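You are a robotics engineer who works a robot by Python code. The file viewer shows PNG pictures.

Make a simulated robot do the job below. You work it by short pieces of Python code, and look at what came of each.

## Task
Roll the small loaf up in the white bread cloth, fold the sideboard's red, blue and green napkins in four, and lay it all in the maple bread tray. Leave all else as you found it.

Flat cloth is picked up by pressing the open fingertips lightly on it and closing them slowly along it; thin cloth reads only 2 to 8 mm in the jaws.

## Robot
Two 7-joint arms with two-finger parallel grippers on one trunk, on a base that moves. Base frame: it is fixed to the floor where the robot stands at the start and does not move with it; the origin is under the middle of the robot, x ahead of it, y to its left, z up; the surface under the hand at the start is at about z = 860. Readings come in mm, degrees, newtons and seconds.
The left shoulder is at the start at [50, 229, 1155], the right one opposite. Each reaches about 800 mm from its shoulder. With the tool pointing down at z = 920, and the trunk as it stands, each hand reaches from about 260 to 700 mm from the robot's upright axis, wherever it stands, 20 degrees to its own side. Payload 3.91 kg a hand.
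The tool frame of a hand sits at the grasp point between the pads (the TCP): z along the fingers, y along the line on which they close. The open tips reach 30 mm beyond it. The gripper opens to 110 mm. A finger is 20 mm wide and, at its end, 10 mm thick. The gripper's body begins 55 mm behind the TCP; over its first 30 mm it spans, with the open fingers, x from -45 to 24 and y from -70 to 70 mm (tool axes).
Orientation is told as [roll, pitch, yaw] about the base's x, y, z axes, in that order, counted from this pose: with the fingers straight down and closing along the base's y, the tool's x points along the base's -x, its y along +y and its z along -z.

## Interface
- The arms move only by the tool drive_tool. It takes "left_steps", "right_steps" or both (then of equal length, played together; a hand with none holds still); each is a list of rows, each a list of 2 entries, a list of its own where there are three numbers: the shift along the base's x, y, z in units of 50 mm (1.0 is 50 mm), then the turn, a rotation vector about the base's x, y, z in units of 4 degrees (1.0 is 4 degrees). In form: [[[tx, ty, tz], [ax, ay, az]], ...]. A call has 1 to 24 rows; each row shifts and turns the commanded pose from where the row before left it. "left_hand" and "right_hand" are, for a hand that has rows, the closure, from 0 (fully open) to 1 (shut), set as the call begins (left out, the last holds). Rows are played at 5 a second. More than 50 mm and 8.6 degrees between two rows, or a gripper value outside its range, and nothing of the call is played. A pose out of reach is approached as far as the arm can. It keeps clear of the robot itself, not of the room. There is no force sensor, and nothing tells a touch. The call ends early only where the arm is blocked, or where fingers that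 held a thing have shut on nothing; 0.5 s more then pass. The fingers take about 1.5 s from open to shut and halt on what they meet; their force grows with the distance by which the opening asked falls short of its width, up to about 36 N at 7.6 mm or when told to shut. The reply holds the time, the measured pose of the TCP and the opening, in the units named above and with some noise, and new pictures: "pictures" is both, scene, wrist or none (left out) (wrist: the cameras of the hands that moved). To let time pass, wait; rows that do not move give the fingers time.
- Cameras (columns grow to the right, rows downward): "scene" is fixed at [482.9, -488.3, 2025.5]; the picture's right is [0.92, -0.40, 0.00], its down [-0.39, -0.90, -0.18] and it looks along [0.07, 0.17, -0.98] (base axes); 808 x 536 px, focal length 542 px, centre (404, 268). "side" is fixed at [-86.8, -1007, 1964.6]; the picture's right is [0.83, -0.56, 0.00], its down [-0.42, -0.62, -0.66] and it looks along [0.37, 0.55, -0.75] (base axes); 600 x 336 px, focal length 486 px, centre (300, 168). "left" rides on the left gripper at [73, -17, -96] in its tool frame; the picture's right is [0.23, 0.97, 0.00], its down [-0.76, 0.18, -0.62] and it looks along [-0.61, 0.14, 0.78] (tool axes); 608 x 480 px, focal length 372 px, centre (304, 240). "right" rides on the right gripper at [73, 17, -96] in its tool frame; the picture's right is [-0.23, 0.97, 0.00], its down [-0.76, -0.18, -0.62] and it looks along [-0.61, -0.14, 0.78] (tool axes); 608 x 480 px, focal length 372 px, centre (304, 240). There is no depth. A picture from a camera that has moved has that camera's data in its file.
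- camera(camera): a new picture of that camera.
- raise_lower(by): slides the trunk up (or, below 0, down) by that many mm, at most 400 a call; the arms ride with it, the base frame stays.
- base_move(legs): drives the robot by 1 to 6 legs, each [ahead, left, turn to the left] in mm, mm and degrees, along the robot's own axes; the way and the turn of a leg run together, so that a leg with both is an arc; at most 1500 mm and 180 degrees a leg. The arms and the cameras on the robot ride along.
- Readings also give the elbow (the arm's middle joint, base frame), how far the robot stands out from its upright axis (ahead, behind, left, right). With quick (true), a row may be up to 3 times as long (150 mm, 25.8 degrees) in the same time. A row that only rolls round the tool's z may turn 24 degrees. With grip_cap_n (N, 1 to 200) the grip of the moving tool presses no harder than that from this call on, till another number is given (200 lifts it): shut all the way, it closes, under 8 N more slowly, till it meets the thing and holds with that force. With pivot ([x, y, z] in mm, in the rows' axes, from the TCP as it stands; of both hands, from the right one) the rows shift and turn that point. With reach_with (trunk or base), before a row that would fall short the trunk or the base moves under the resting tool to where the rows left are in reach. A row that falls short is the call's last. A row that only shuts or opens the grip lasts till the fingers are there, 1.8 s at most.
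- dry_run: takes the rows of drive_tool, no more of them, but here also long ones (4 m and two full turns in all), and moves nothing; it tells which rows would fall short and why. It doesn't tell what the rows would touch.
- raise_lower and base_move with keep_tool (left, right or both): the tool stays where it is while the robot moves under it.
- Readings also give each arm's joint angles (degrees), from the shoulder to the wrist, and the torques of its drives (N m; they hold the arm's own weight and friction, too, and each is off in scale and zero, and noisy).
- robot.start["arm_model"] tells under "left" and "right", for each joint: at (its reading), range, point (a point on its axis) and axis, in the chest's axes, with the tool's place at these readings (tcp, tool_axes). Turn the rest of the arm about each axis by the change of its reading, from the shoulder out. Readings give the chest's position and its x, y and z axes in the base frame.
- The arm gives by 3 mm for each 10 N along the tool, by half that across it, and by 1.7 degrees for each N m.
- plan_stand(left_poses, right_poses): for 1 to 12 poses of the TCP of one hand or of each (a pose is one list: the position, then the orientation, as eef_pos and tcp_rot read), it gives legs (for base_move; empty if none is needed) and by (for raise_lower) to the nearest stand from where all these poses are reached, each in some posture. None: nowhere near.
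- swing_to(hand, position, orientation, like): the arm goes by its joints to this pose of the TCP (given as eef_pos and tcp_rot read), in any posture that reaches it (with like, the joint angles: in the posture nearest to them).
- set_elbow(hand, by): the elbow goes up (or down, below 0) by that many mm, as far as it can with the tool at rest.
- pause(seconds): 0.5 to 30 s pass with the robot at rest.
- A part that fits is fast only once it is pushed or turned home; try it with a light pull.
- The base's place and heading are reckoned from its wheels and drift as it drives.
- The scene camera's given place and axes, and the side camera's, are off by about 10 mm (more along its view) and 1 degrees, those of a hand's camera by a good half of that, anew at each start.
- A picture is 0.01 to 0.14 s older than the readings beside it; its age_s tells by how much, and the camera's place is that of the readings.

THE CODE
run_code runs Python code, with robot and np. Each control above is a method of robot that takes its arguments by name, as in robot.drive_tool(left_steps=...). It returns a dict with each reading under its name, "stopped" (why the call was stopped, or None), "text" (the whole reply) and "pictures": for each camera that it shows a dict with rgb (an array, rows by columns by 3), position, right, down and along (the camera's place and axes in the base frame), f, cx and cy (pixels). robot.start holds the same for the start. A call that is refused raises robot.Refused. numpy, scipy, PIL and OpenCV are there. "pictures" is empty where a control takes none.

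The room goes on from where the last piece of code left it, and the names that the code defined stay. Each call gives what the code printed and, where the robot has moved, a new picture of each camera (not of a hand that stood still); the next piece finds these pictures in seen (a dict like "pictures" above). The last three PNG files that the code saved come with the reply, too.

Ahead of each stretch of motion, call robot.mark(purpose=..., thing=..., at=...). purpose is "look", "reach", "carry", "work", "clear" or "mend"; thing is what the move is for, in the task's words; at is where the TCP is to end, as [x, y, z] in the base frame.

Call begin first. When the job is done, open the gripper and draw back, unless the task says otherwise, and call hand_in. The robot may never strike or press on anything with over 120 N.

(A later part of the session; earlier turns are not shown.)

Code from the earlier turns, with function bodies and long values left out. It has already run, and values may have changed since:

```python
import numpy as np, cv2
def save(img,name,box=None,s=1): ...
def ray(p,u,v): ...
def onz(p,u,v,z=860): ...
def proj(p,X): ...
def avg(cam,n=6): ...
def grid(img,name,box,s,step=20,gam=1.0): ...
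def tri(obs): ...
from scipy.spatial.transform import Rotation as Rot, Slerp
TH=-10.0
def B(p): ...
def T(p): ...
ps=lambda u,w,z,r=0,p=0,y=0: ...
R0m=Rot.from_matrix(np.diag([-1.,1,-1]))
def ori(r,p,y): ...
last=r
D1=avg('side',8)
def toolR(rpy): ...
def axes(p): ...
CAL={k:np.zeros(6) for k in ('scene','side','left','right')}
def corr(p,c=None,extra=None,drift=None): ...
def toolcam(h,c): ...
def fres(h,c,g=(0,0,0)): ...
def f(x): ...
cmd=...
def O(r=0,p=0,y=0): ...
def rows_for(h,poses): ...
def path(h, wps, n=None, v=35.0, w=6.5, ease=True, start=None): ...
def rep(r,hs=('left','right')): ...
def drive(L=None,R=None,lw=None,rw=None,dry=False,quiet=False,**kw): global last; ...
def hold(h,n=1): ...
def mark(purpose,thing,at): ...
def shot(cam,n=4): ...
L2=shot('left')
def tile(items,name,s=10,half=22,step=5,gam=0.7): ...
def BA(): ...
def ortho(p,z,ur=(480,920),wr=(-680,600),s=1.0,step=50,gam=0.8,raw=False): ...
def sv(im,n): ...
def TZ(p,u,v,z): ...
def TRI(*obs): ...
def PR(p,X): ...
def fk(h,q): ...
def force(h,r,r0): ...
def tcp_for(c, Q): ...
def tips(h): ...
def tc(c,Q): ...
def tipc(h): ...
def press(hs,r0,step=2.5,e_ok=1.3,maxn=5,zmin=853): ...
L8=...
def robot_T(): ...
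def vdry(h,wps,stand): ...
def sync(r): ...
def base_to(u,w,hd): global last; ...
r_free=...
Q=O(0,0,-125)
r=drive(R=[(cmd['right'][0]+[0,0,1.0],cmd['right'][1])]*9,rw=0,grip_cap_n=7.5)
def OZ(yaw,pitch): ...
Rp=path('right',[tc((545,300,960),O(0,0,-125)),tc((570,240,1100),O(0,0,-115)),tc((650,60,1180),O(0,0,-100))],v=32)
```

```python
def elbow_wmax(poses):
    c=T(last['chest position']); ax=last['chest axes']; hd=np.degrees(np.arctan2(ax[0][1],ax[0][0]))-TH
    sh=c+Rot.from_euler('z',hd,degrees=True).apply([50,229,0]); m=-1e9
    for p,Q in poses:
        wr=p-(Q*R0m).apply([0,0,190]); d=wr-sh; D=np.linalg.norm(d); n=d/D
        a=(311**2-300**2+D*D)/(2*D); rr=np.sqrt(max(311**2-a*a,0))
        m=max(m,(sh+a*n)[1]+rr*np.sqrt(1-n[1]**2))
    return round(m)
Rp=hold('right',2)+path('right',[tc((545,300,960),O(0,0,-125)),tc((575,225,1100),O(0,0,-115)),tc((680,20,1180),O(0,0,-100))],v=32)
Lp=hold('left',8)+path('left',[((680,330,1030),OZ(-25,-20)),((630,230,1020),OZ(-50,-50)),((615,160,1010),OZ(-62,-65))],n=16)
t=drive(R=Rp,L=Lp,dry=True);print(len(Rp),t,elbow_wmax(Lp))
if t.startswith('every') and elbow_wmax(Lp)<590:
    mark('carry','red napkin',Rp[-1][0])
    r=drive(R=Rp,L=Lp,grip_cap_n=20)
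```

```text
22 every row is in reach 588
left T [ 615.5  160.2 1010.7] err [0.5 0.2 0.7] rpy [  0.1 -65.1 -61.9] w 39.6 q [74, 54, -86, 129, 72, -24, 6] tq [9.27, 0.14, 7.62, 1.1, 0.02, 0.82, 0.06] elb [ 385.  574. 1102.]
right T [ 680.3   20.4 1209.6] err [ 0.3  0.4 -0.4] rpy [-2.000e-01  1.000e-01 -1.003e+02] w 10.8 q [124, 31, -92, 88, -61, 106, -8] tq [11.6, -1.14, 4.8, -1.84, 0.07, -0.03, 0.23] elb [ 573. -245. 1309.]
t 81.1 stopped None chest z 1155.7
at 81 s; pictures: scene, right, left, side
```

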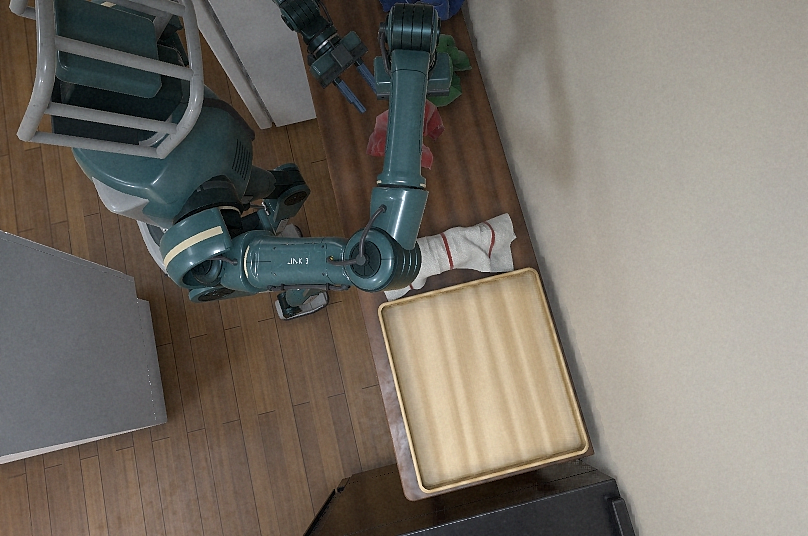

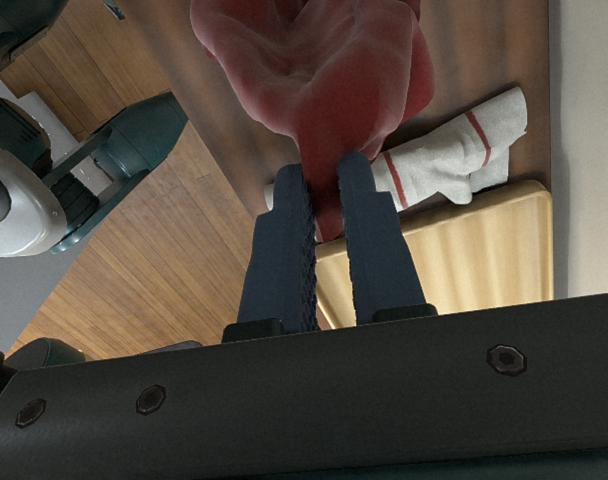

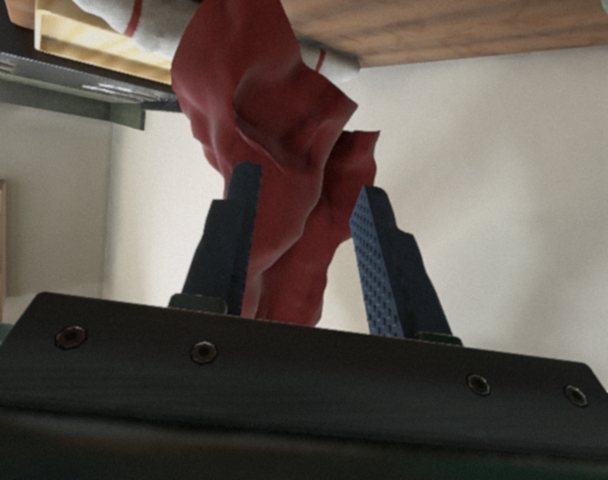

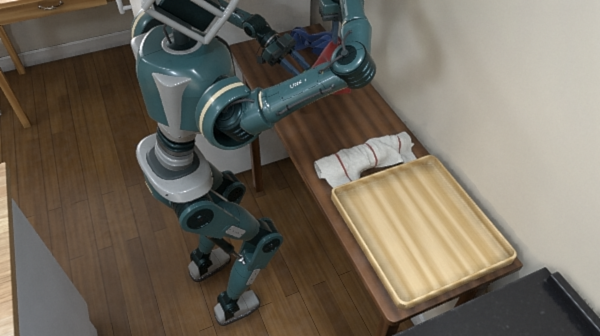

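```python
def shots(tag=None):
    return shot('left'),shot('right'),shot('scene'),shot('side')
L12,R12,S12,D12=shots()
grid(L12['rgb'],'a.png',(140,0,420,340),3.5,20,0.5)
grid(R12['rgb'],'b.png',(160,0,460,260),4,20,0.6)
tile([(S12,(405,130)),(D12,(335,75))],'c.png',s=6,half=50,step=10,gam=0.6)
print([PR(L12,(680,20,z)).round() for z in (880,900,950,1000,1050,1100,1180)])
```

```text
[array([309., -15.]), array([303.,  19.]), array([289.,  97.]), array([276., 168.]), array([264., 233.]), array([253., 293.]), array([237., 380.])]
at 82 s; pictures: a.png, b.png, c.png
```

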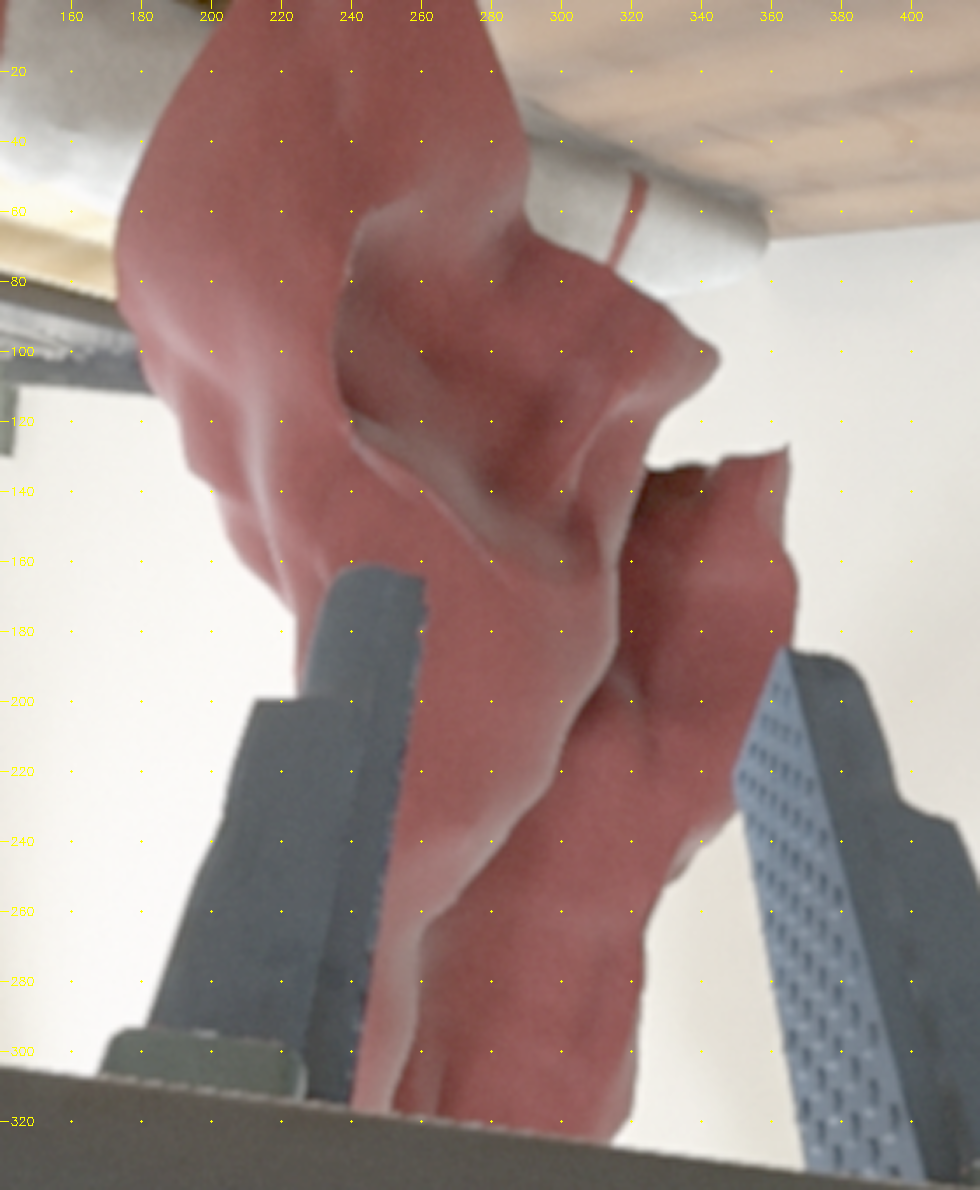

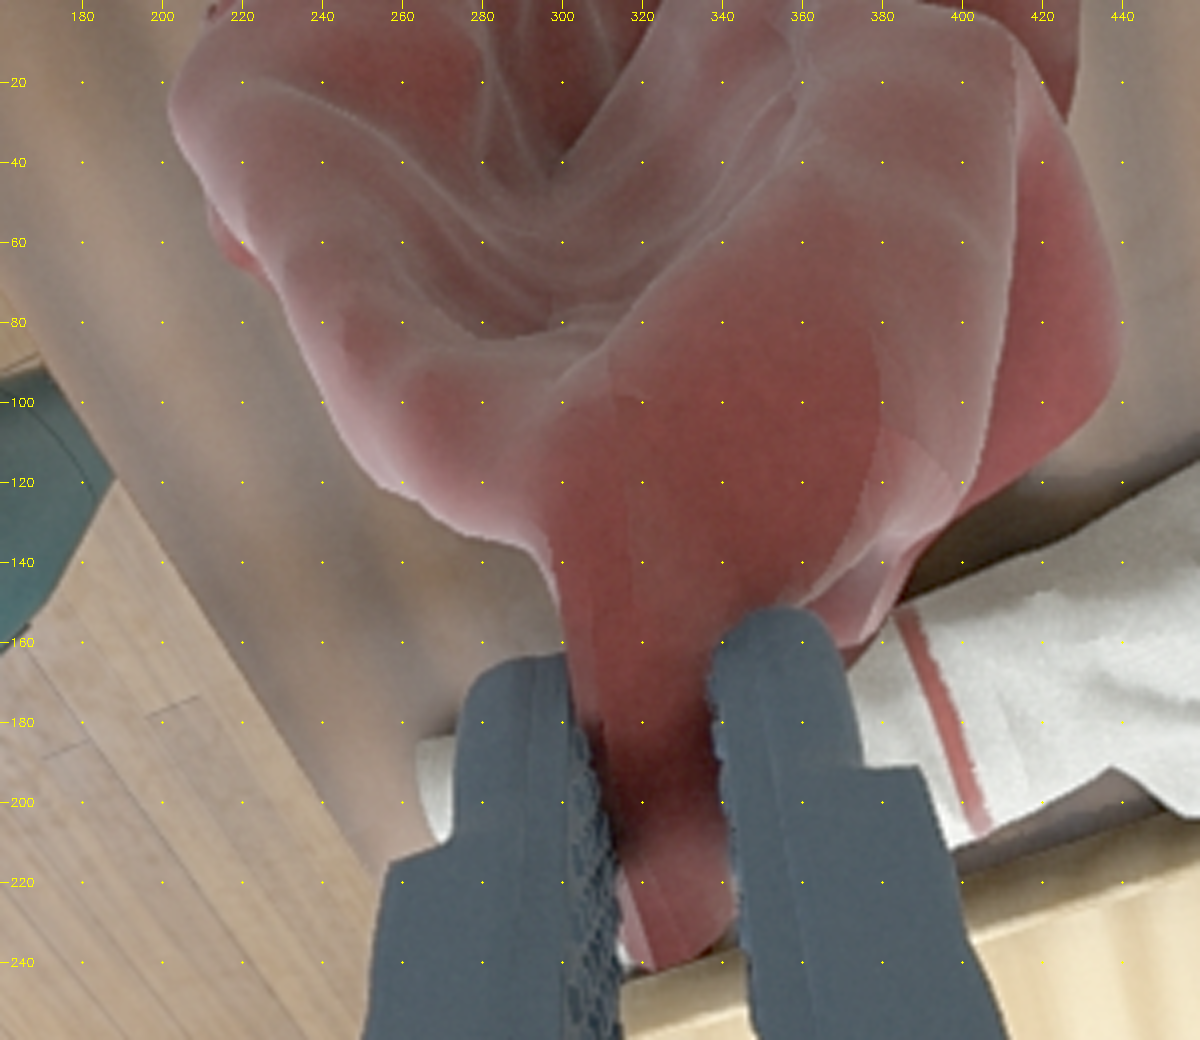

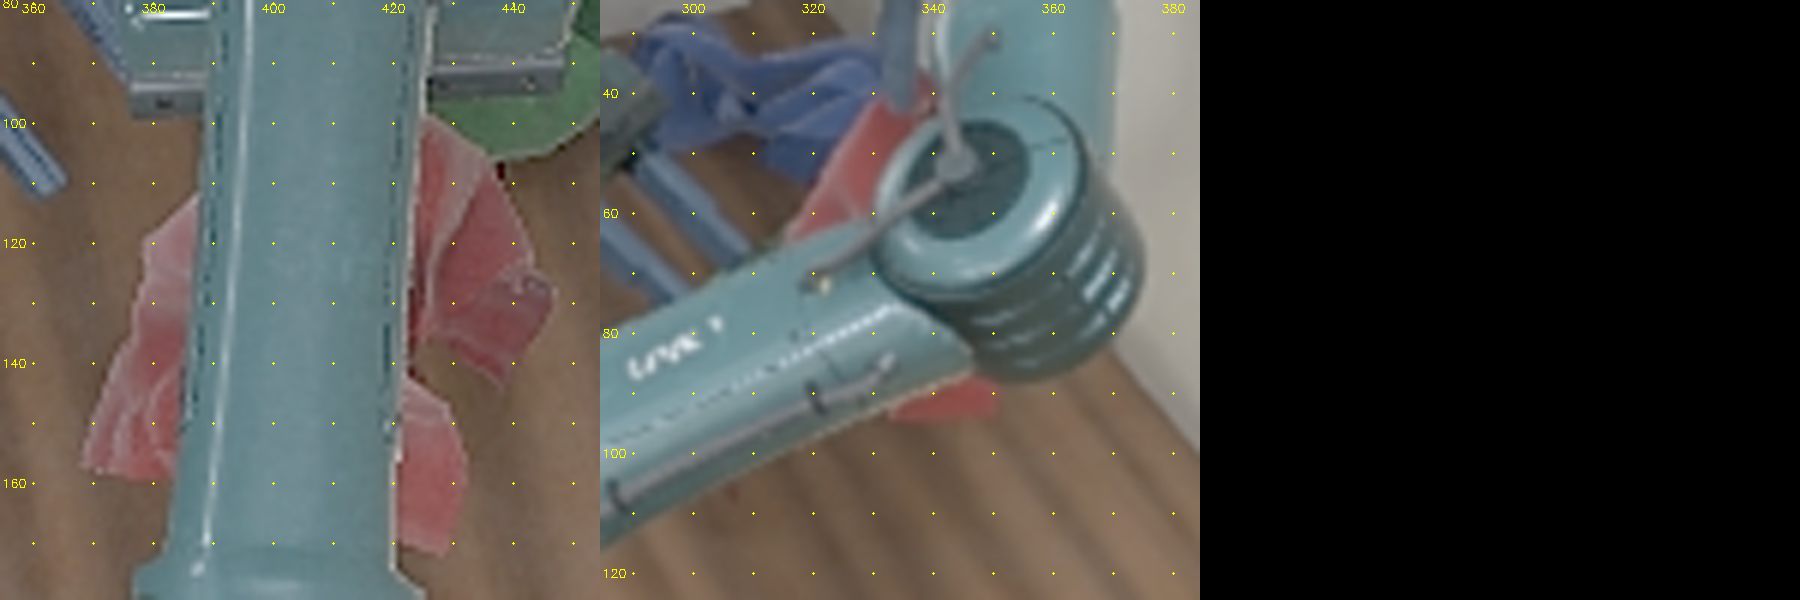

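```python
for a in [(365,127),(345,101),(323,133),(172,72)]:
    for b in [(447,128),(438,144),(428,172),(432,158),(368,157),(425,136)]:
        X,e=TRI((L12,a),(S12,b))
        if np.abs(e).max()<9: print(a,b,X,e)
print(TRI((R12,(439,88)),(S12,(432,158))),TRI((D12,(350,93)),(S12,(428,172))),TRI((D12,(333,94)),(S12,(368,157))))
```

```text
(365, 127) (438, 144) [743.8  37.8 958.4] [array([2.8, 1.8]), array([-0.7,  1. ])]
(365, 127) (425, 136) [721.8  61.  960.8] [array([2.4, 1.6]), array([-0.5,  0.8])]
(345, 101) (432, 158) [729.2  20.  941. ] [array([-1.1, -0.7]), array([ 0.3, -0.4])]
(323, 133) (432, 158) [724.3   9.  967.6] [array([0.2, 0.1]), array([-0.1,  0.1])]
(172, 72) (368, 157) [595.2  46.5 958.4] [array([3.1, 1.2]), array([-0.6,  0.4])]
(array([ 732.3,  -17. , 1042.8]), [array([-28.5,  11.1]), array([ 9.2, -3.4])]) (array([ 701.7,  -39.8, 1026.9]), [array([-0.3, -0.1]), array([0.4, 0.2])]) (array([ 619.7,  -17.1, 1050. ]), [array([-11.1,  -4.8]), array([16.1,  9.7])])
at 82 s; pictures: none, as the robot has not moved
```

```python
Rp=path('right',[tc((680,20,1215),O(0,0,-20))],n=13)
t=drive(R=Rp,dry=True);print(t)
if t.startswith('every'):
    mark('work','red napkin',Rp[-1][0])
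    r=drive(R=Rp)
    L13,R13,S13,D13=shots()
    grid(L13['rgb'],'a.png',(140,0,440,340),3.5,20,0.5)
    tile([(S13,(405,120)),(D13,(335,75))],'c.png',s=6,half=50,step=10,gam=0.6)
    def spun(X,c0,c1,a): return np.array(c1)+Rot.from_euler('z',a,degrees=True).apply(np.array(X)-c0)
    X=spun((744,38,958),np.array([680,20,1180.]),(680,20,1215),80); print(X,PR(L13,X),PR(S13,X),PR(D13,X))
```

```text
every row is in reach
right T [ 680.7   20.8 1244.6] err [ 0.7  0.8 -0.4] rpy [ -0.    0.1 -19.9] w 9.8 q [130, 28, -97, 83, -56, 107, -92] tq [10.49, 0.07, 4.55, -2.18, 0.08, -0.01, 0.24] elb [ 557. -236. 1338.]
t 85.7 stopped None chest z 1156.8
[673.38694382  86.15336339 993.        ] [324.25211645 172.88511355] [399.02530951 124.3487645 ] [322.37973617  79.7129889 ]
at 87 s; pictures: scene, right, side, a.png, c.png
```

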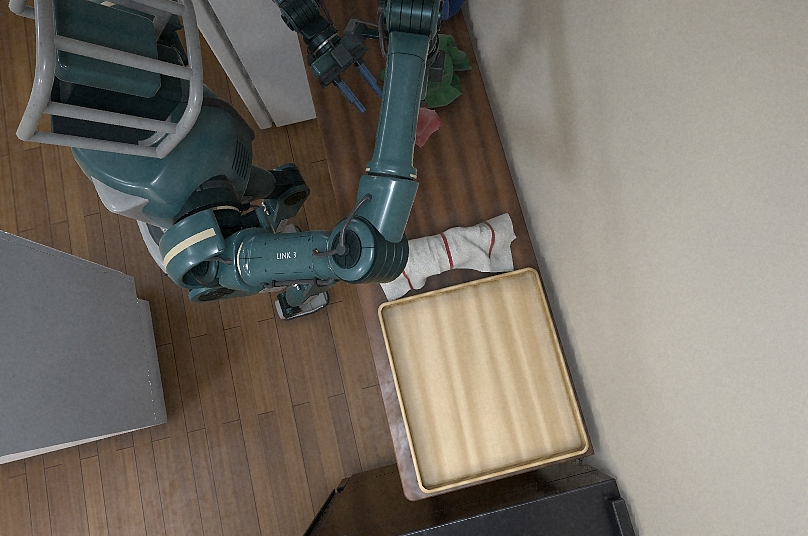

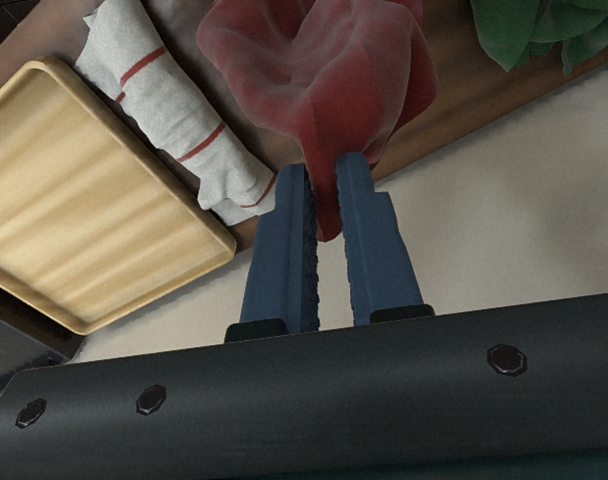

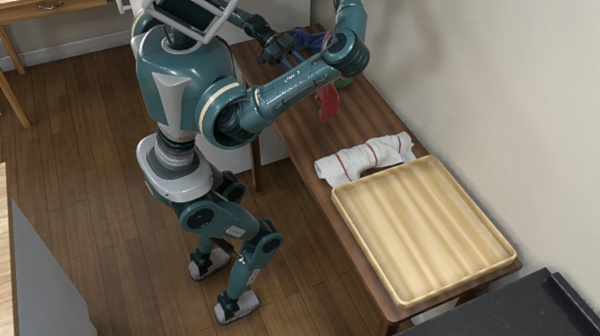

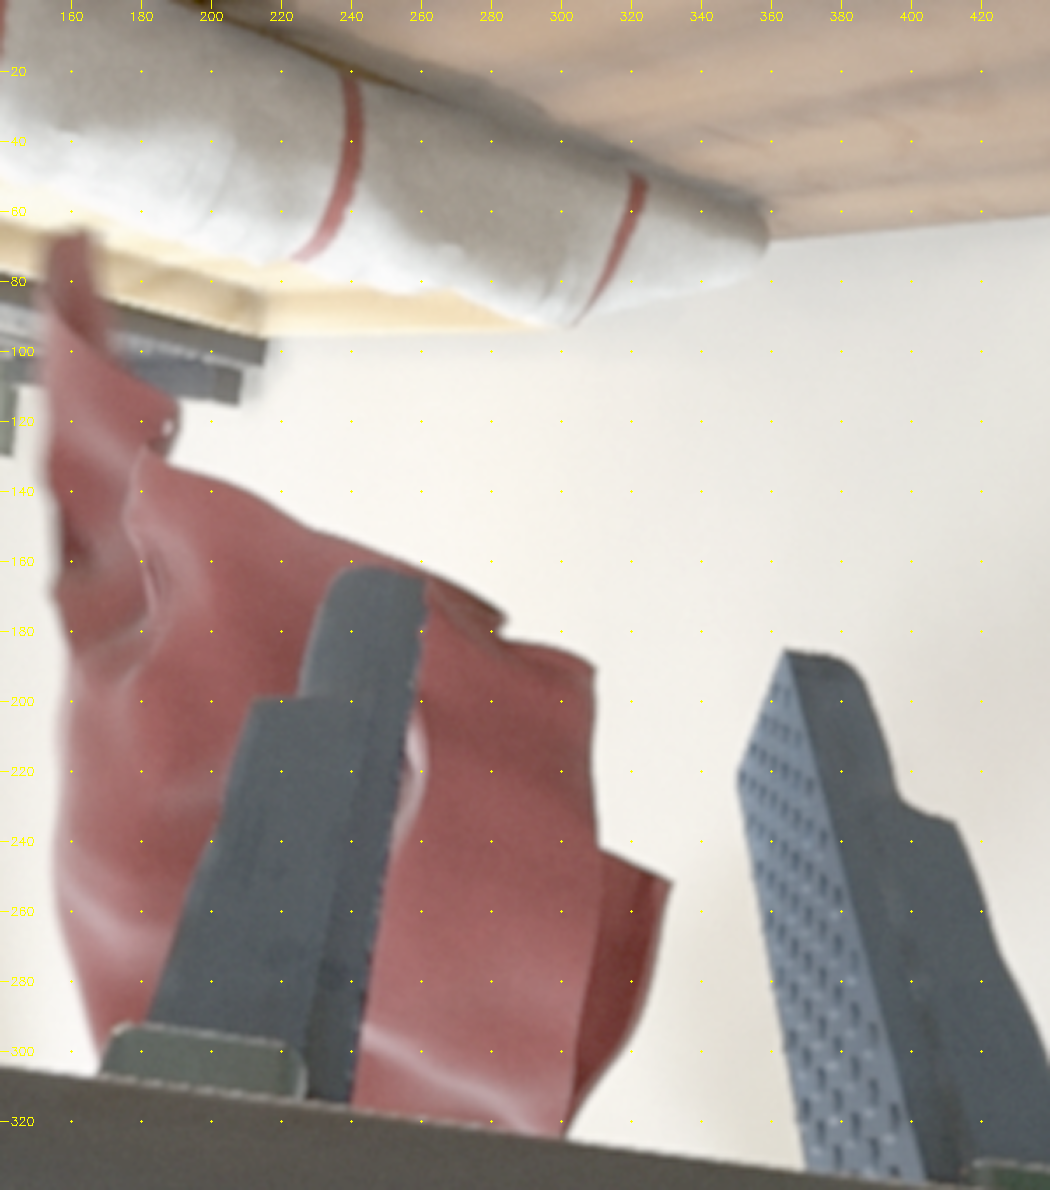

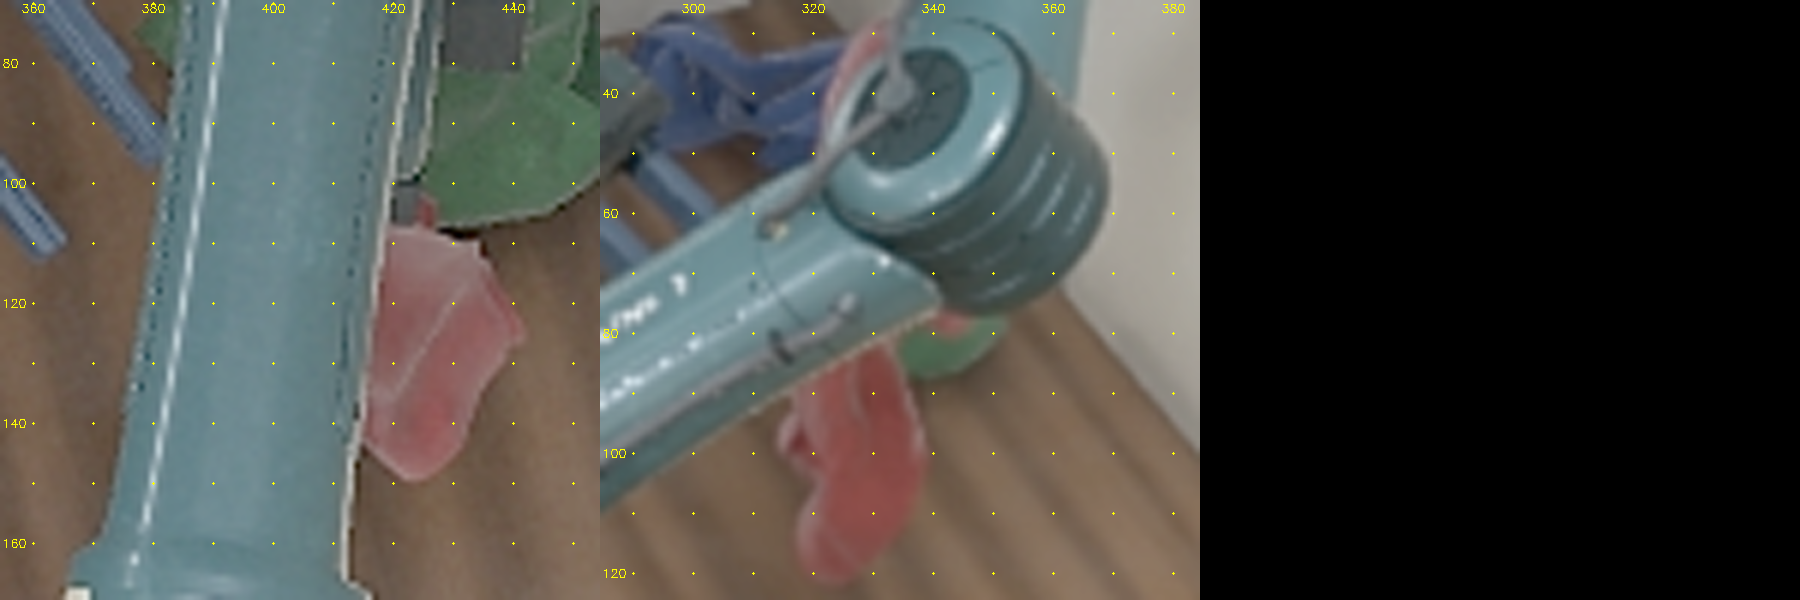

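```python
r=robot.pause(seconds=3); last=r
L13,R13,S13,D13=shots()
grid(L13['rgb'],'a.png',(120,0,420,340),3.5,20,0.5)
def moved(p,c0,c1,a):
    q=corr(p); Q=Rot.from_euler('z',a,degrees=True)
    q['position']=B(c1)+Q.apply(q['position']-B(c0))
    for k in ('right','down','along'): q[k]=Q.apply(q[k])
    q['cam']='none'; return q
CAL['none']=np.zeros(6)
L12m=moved(L12,(680,20,1180),(680,20,1215),80); S12m=moved(S12,(680,20,1180),(680,20,1215),80); D12m=moved(D12,(680,20,1180),(680,20,1215),80)
for a in [(309,190),(284,176),(331,251),(181,127),(160,66)]:
    for n,p,b in [('L',L12m,(365,127)),('L',L12m,(345,101)),('L',L12m,(323,133)),('S',S12m,(438,144)),('S',S12m,(447,128)),('S',S12m,(428,172)),('S',S12m,(368,157)),('S13',S13,(442,125)),('S13',S13,(423,149)),('D13',D13,(324,121))]:
        X,e=TRI((L13,a),(p,b))
        if np.abs(e).max()<8: print(a,n,b,X,e)
```

```text
(309, 190) L (323, 133) [ 687.    56.  1005.5] [array([ 0.5, -3.5]), array([-0.3,  3.1])]
(309, 190) S (438, 144) [ 672.2   83.4 1003.9] [array([7.2, 0.2]), array([-1.7, -1.1])]
(309, 190) S (447, 128) [646.6 116.9 999.6] [array([7.1, 0.2]), array([-1.4, -0.9])]
(309, 190) S13 (423, 149) [ 709.1   18.8 1010.8] [array([-5.1, -3.1]), array([ 1.4, -2. ])]
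(284, 176) L (365, 127) [655.5  71.8 996.9] [array([ 0.5, -4.5]), array([-0.6,  3.8])]
(284, 176) L (323, 133) [ 671.1   47.6 1002.9] [array([-0.2,  1.6]), array([ 0.2, -1.5])]
(284, 176) S13 (423, 149) [ 700.4   12.4 1007.6] [array([7.3, 4.2]), array([-2.1,  2.6])]
(331, 251) S (438, 144) [ 693.3   78.8 1042.9] [array([-5.6, -0.5]), array([1.6, 0.9])]
(331, 251) S (447, 128) [ 664.6  112.1 1031.5] [array([-5.7, -0.5]), array([1.3, 0.7])]
(331, 251) S (428, 172) [ 741.2   30.8 1059.8] [array([0.2, 0. ]), array([-0.1, -0. ])]
(331, 251) S13 (442, 125) [ 743.9   31.1 1061.4] [array([2.5, 1.9]), array([-0.6,  1.3])]
(181, 127) L (345, 101) [608.   25.2 986.3] [array([0.1, 3.8]), array([ 1. , -4.2])]
(181, 127) S (368, 157) [633.7 -56.9 984.5] [array([ 2.2, -0.3]), array([-0.5, -0.7])]
(160, 66) S (368, 157) [614.6 -53.4 943.4] [array([ 5.7, -0.6]), array([-1.1, -1.5])]
(160, 66) D13 (324, 121) [613.5 -48.1 948. ] [array([5.3, 5.2]), array([-1.1,  1.1])]
at 90 s; pictures: scene, side, a.png
```

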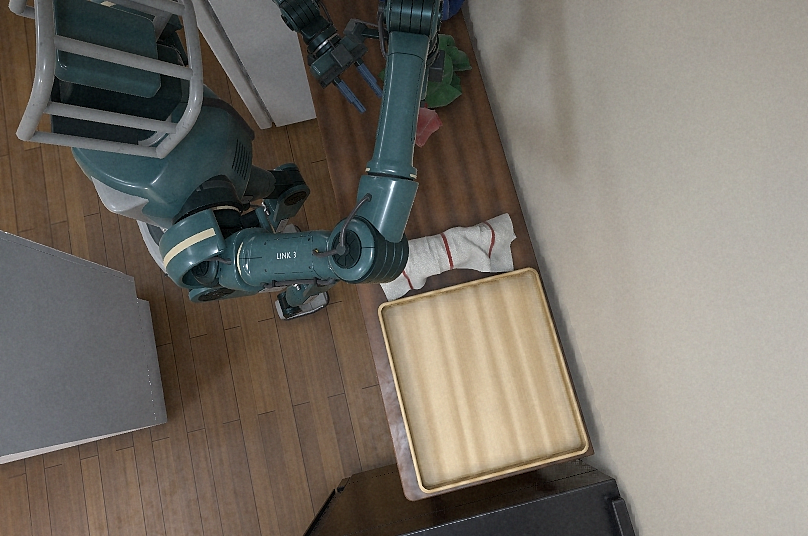

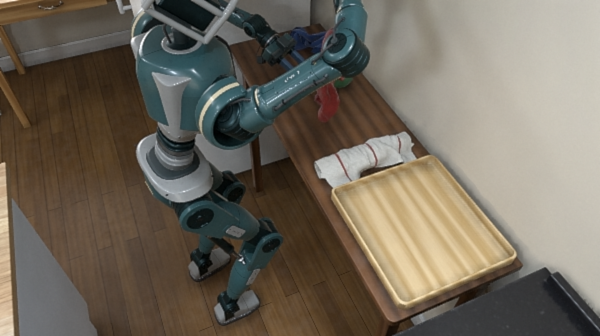

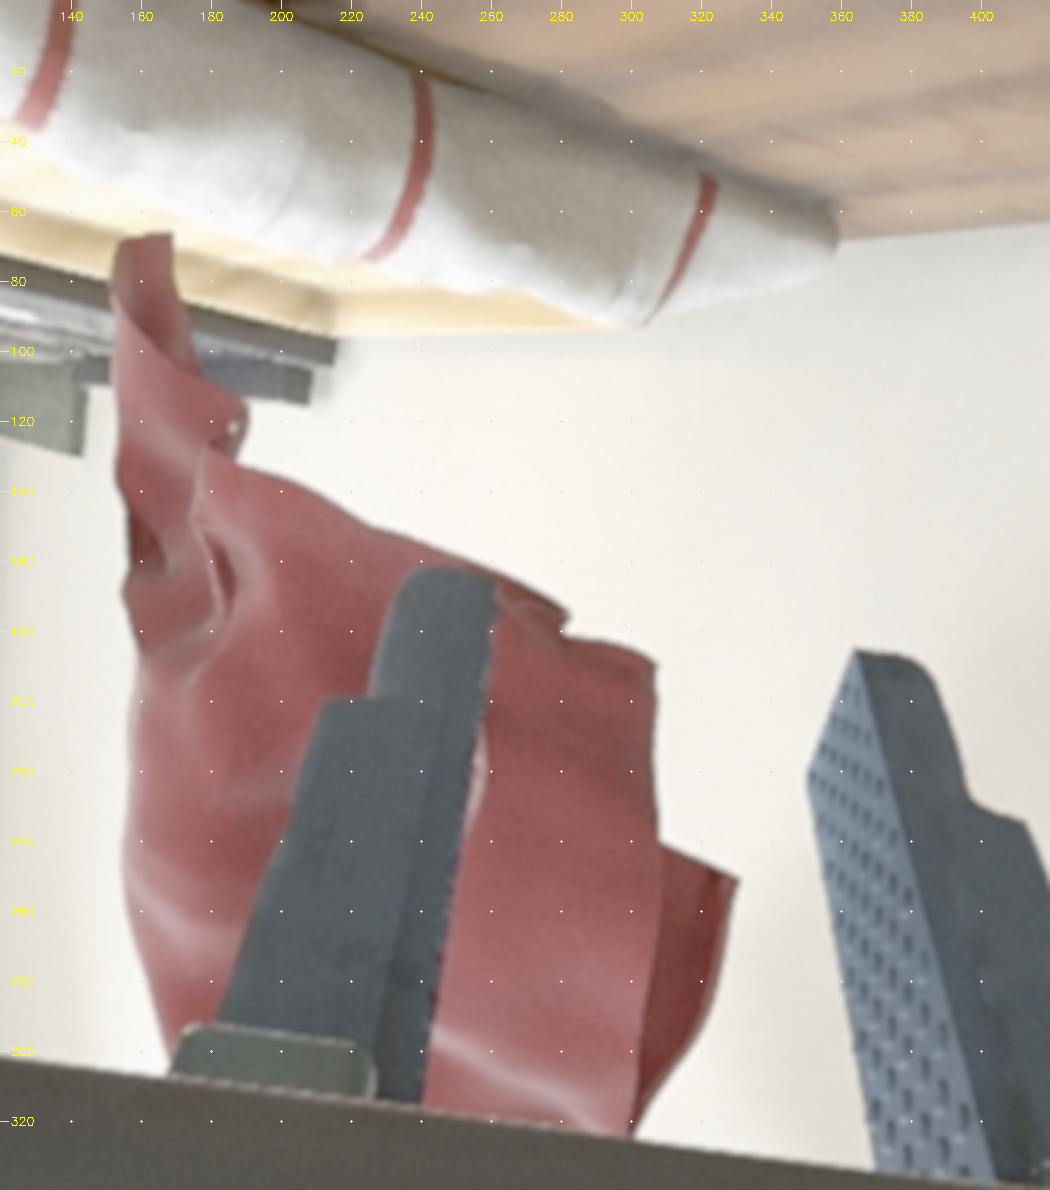

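```python
def epi(pa,uv,pb,zs):
    return [(z,TZ(pa,*uv,z).round(),PR(pb,TZ(pa,*uv,z)).round()) for z in zs]
tile([(S13,(428,125)),(S12,(420,150)),(D12,(342,88))],'c.png',s=9,half=30,step=5,gam=0.6)
grid(R13['rgb'],'b.png',(160,0,460,260),4,20,0.55)
print(TRI((L13,(330.5,251)),(S13,(442,125)),(S12m,(428,172)),(D12m,(350,93))))
for uv in [(434,133),(431,142),(423,149),(434,110)]: print(uv,epi(S13,uv,L13,[1020,1040,1060,1080,1100,1120]))
print(PR(R13,(742,31,1060)),PR(R13,(614,-50,945)),PR(R13,(652,70,996)))
```

```text
(array([ 743.3,   30.9, 1061.9]), [array([2.1, 2.5]), array([-0.9,  1.4]), array([0.4, 0.4]), array([-0.2,  0.1])])
(434, 133) [(1020, array([ 734.,   39., 1020.]), array([341., 207.])), (1040, array([ 730.,   31., 1040.]), array([326., 228.])), (1060, array([ 727.,   22., 1060.]), array([312., 248.])), (1080, array([ 724.,   13., 1080.]), array([298., 266.])), (1100, array([ 721.,    5., 1100.]), array([286., 284.])), (1120, array([ 717.,   -4., 1120.]), array([274., 301.]))]
(431, 142) [(1020, array([ 723.,   22., 1020.]), array([318., 201.])), (1040, array([ 720.,   14., 1040.]), array([304., 222.])), (1060, array([ 717.,    6., 1060.]), array([292., 241.])), (1080, array([ 714.,   -3., 1080.]), array([280., 260.])), (1100, array([ 711.,  -11., 1100.]), array([268., 278.])), (1120, array([ 708.,  -19., 1120.]), array([257., 294.]))]
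(423, 149) [(1020, array([ 704.,   12., 1020.]), array([292., 196.])), (1040, array([ 702.,    4., 1040.]), array([279., 217.])), (1060, array([ 699.,   -4., 1060.]), array([268., 237.])), (1080, array([ 696.,  -12., 1080.]), array([257., 256.])), (1100, array([ 694.,  -20., 1100.]), array([246., 274.])), (1120, array([ 691.,  -28., 1120.]), array([236., 291.]))]
(434, 110) [(1020, array([ 746.,   87., 1020.]), array([396., 224.])), (1040, array([ 742.,   77., 1040.]), array([377., 246.])), (1060, array([ 739.,   68., 1060.]), array([358., 267.])), (1080, array([ 735.,   58., 1080.]), array([341., 287.])), (1100, array([ 732.,   49., 1100.]), array([325., 305.])), (1120, array([ 728.,   39., 1120.]), array([310., 322.]))]
[369.75231222 133.61625471] [209.26023888  13.90246224] [351.83456185 -26.80068428]
at 90 s; pictures: c.png, b.png
```

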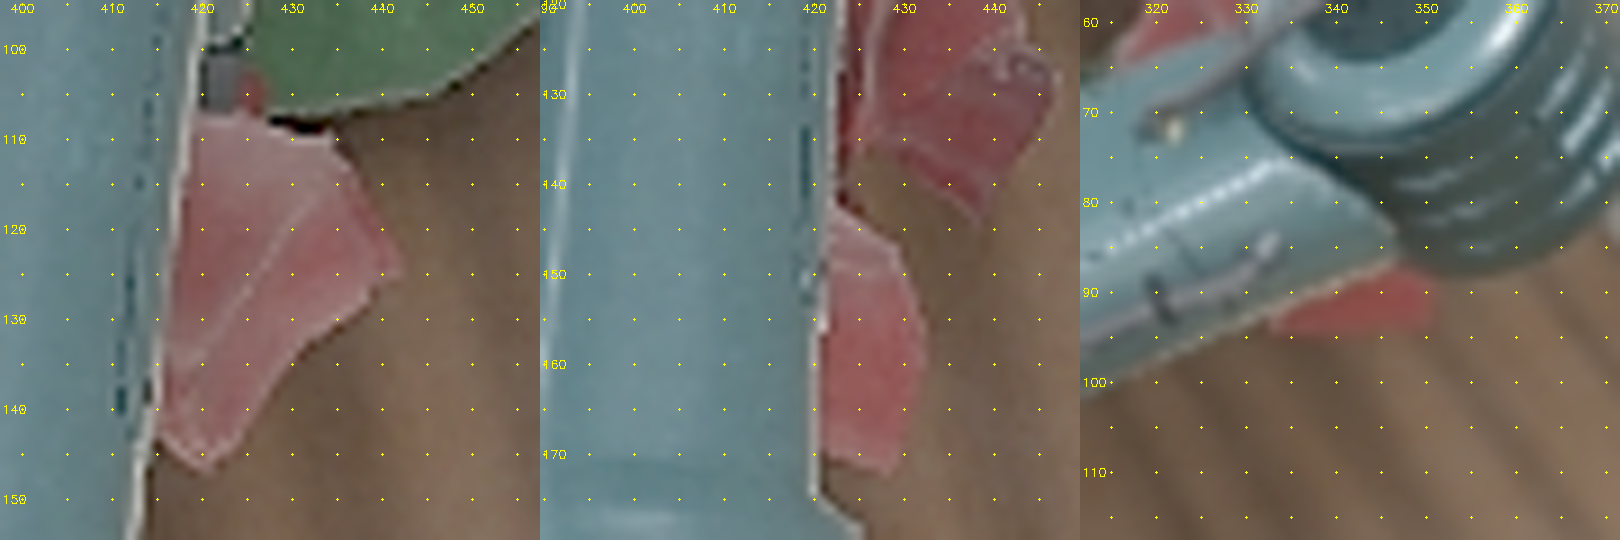

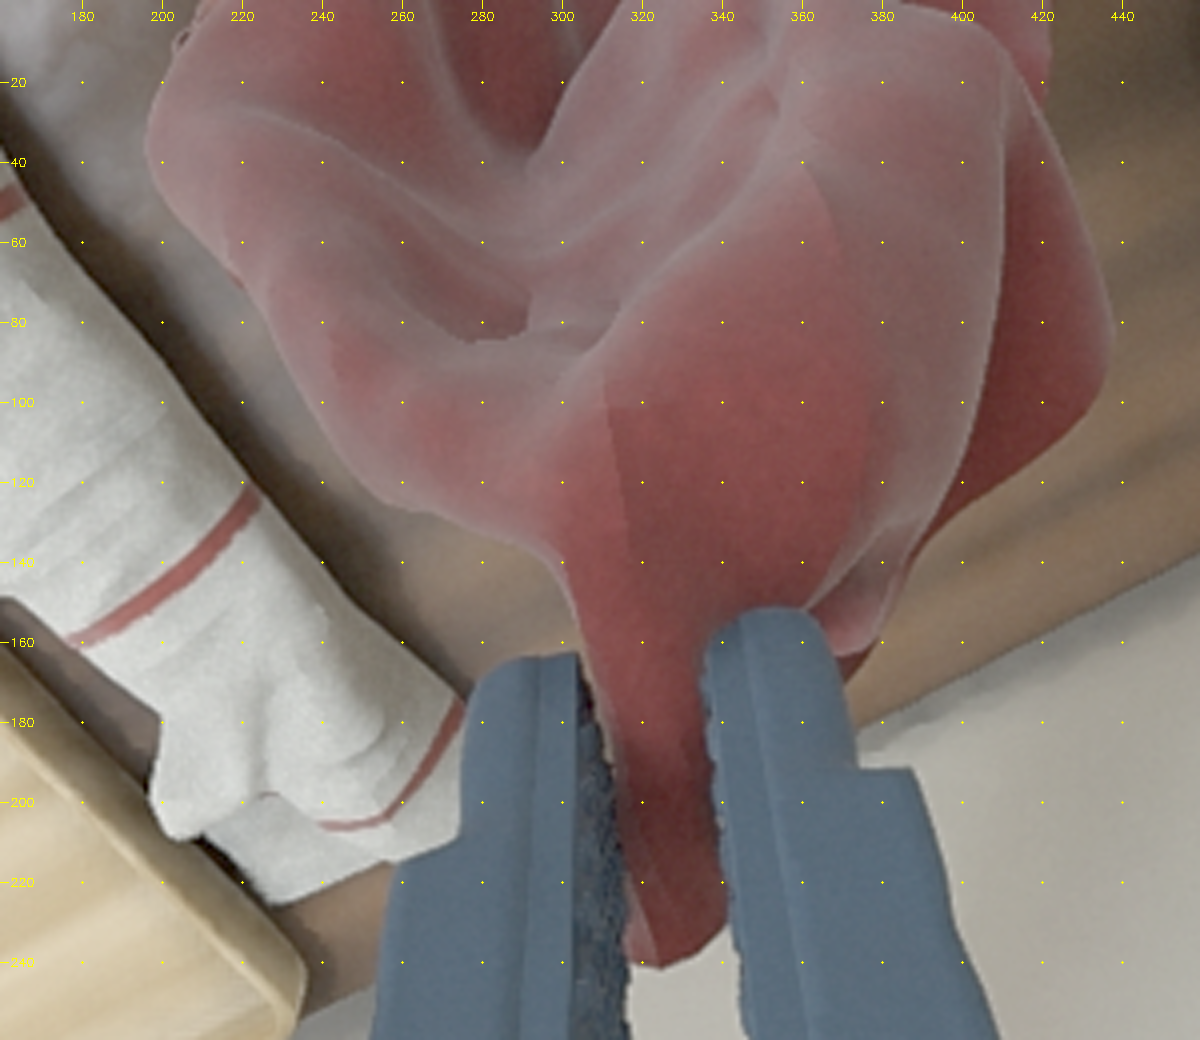

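```python
C0=spun((743,31,1062),np.array([680,20,1215.]),(680,20,1215),70); print(C0)
Qg=OZ(-78,-75); dz=(Qg*R0m).apply([0,0,1])
Rp=path('right',[tc((680,20,1215),O(0,0,50))],n=14)
Lp=path('left',[tc(C0+[0,0,14]-55*dz,Qg)],n=14)
t=drive(R=Rp,L=Lp,dry=True);print(t,elbow_wmax(Lp))
if t.startswith('every'):
    mark('reach','red napkin',Lp[-1][0])
    r=drive(R=Rp,L=Lp,lw=44)
    last=robot.pause(seconds=2)
    L14,R14,S14,D14=shots()
    grid(L14['rgb'],'a.png',(120,0,480,340),3.2,20,0.5)
    tile([(S14,(400,110)),(D14,(320,70))],'c.png',s=6,half=50,step=10,gam=0.6)
    print(PR(L14,C0),PR(S14,C0),PR(D14,C0))
```

```text
[ 691.2106502    82.96285669 1062.        ]
every row is in reach 574
STOPPED stopped in row 12 (right hand): the held thing left the tool; the commanded pose is now the measured one
time_s: 93.0
left_eef_pos: [684.7, 45.3, 1086.1]
left_tcp_rot: [-0.5, -73.4, -85.4]
left_gripper_width: 43.7
left_joint angles: [71.0, 46.7, -69.3, 109.8, 124.2, -37.6, -45.6]
left_joint torques: [11.76, 0.05, 7.93, 0.82, 0.42, 0.68, 0.07]
left_elbow: [505.0, 472.2, 1088.8]
right_eef_pos: [673.6, -98.0, 1244.9]
right_tcp_rot: [0.2, 0.1, 30.3]
right_gripper_width: 0.0
right_joint angles: [128.7, 28.6, -94.0, 82.7, -57.1, 108.1, -151.7]
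right_joint torques: [10.67, -1.02, 4.56, -2.41, 0.09, 0.14, 0.14]
right_elbow: [512.9, -330.1, 1331.0]
left joints allow a turn about the tool's z of: [130.0, -240.0]
right joints allow a turn about the tool's z of: [350.0, -20.0]
trunk travel left (down, up): [-376.0, 127.0]
robot x, y, heading: [241.6, 31.4, 0.3]
stands out: [500.0, 300.0, 510.0, 420.0]
chest position: [240.7, 28.7, 1156.3]
chest axes: [[1.0, 0.0043, -0.0001], [-0.0043, 1.0, 0.0001], [0.0001, -0.0001, 1.0]]
stopped in row 12 (right hand): the held thing left the tool; the commanded pose is now the measured one
left T [ 666.4  163.5 1086.1] err [0. 0. 0.] rpy [ -0.5 -73.4 -75.4] w 43.7 q [71, 47, -69, 110, 124, -38, -46] tq [11.76, 0.05, 7.93, 0.82, 0.42, 0.68, 0.07] elb [ 415.  553. 1089.]
right T [ 680.4   20.5 1244.9] err [0. 0. 0.] rpy [ 0.2  0.1 40.3] w 0.0 q [129, 29, -94, 83, -57, 108, -152] tq [10.67, -1.02, 4.56, -2.41, 0.09, 0.14, 0.14] elb [ 562. -236. 1331.]
t 93.0 stopped stopped in row 12 (right hand): the held thing left the tool; the commanded pose is now the measured one chest z 1156.3
[315.06577046 135.52275363] [407.99659906 107.83083797] [329.13395225  60.97818063]
at 95 s; pictures: scene, right, left, side, a.png, c.png
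```

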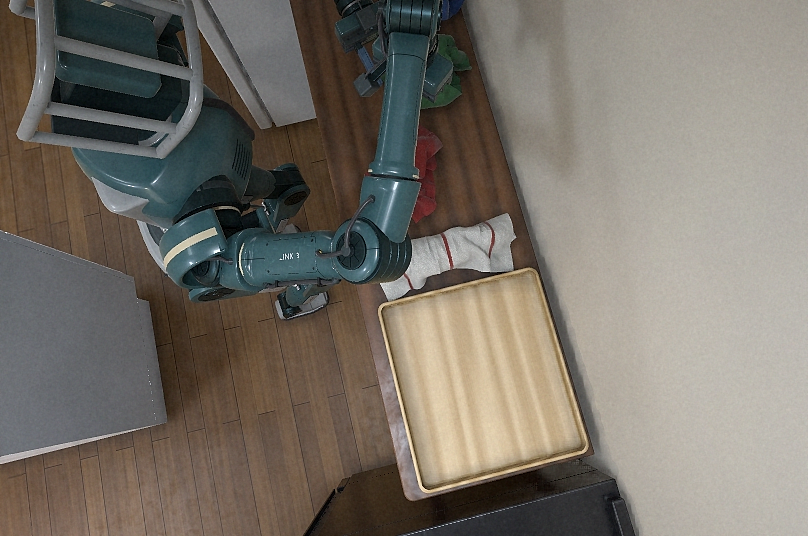

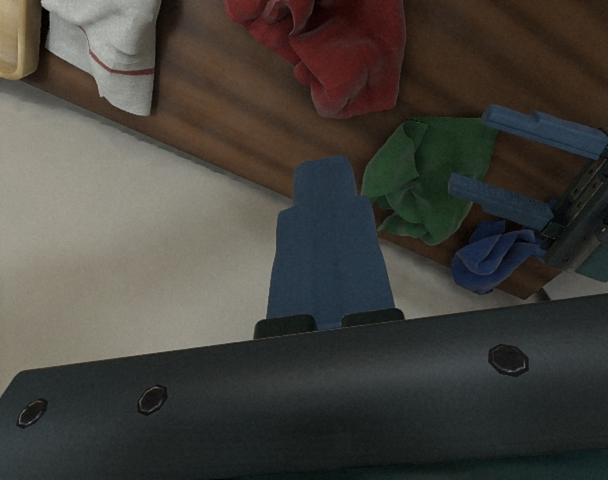

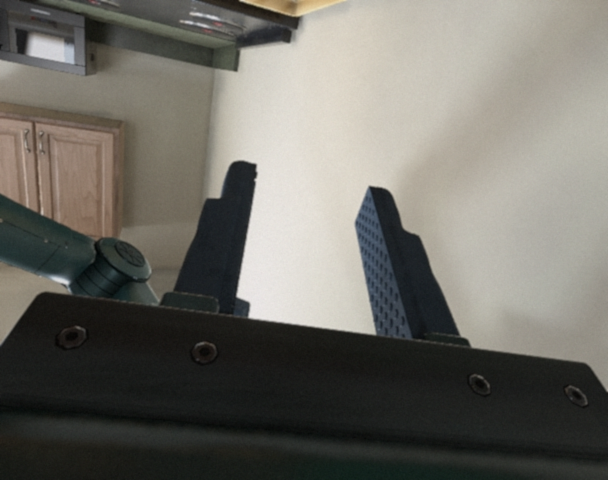

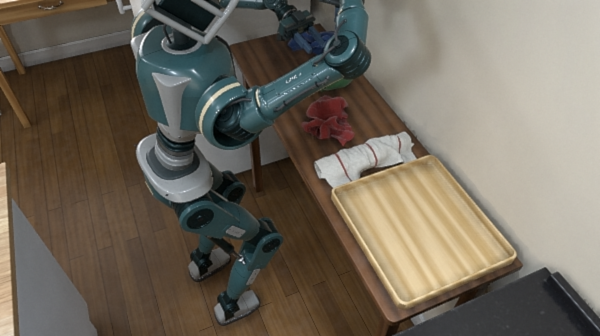

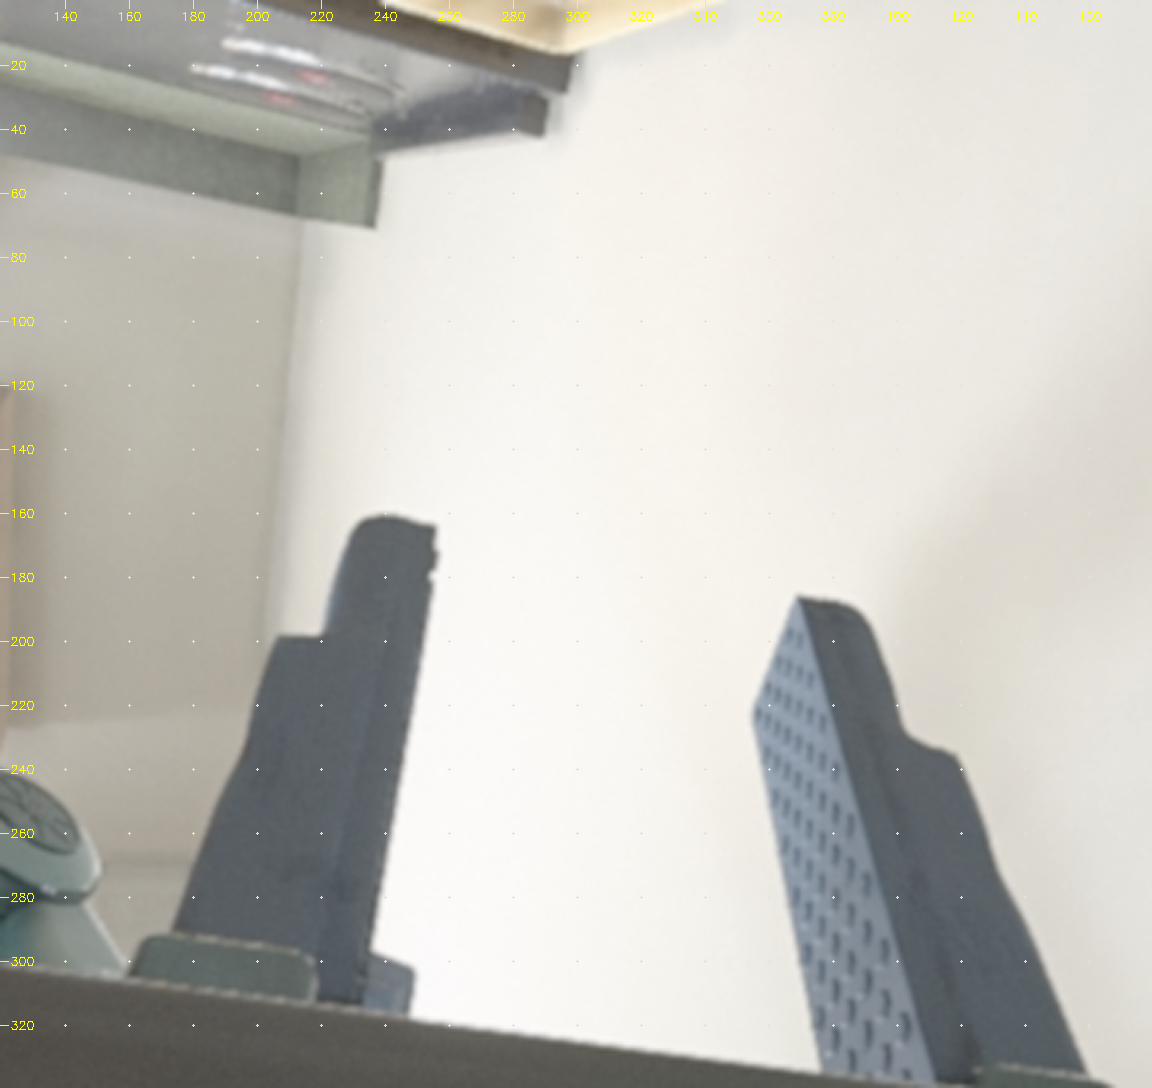

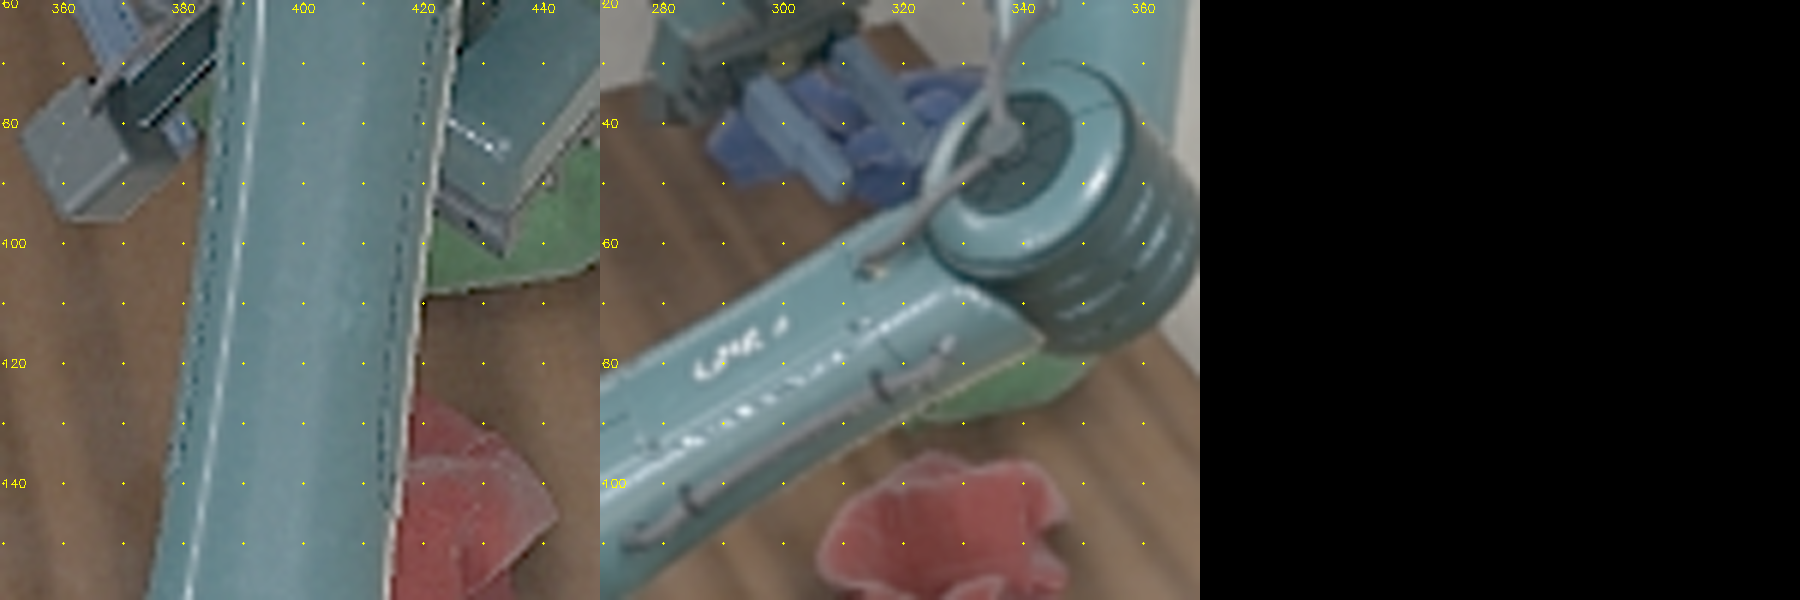

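```python
Rp=path('right',[((690,-60,1130),O(0,0,20)),((690,-70,1040),O(0,0,20))],v=38)
Lp=path('left',[((670,130,1060),OZ(-85,-5))],n=len(Rp)+4)
# right camera should face the napkin from the right: keep the forearm off the scene camera's line
Rp=path('right',[((640,-70,1150),O(0,0,10)),((610,-130,1040),OZ(0,0))],n=len(Lp))
Lp=path('left',[((680,90,1060),OZ(-88,0))],n=12); Rp=path('right',[((620,-90,1160),O(0,0,10)),((560,-190,1050),OZ(0,0))],n=12)
t=drive(R=Rp,L=Lp,dry=True);print(t,elbow_wmax(Lp))
if t.startswith('every'):
    mark('mend','red napkin',Lp[-1][0])
    r=drive(R=Rp,L=Lp,rw=40)
    L15,R15,S15,D15=shots()
    grid(L15['rgb'],'a.png',(0,0,608,400),2.5,20,0.6)
    sv(np.hstack([ortho(p,870,(540,820),(-130,130),2.2,20,0.6) for p in (S15,D15,L15)]),'b.png')
```

```text
every row is in reach 555
left T [ 680.    90.7 1060.3] err [-0.   0.7  0.3] rpy [ -0.1   0.2 -88. ] w 43.7 q [107, 3, -95, 78, 108, -90, -24] tq [13.48, 0.08, 6.78, -1.97, 0.02, -0.15, 0.08] elb [ 534.  353. 1247.]
right T [ 559.7 -190.1 1050.1] err [-0.3 -0.1  0.1] rpy [-0.2  0.  -0.1] w 40.1 q [125, 86, -106, 138, -74, 102, -116] tq [3.73, -5.01, 3.74, -0.61, 0.04, -0.03, 0.23] elb [ 412. -443. 1176.]
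t 97.9 stopped None chest z 1156.8
at 98 s; pictures: scene, right, left, side, a.png, b.png
```

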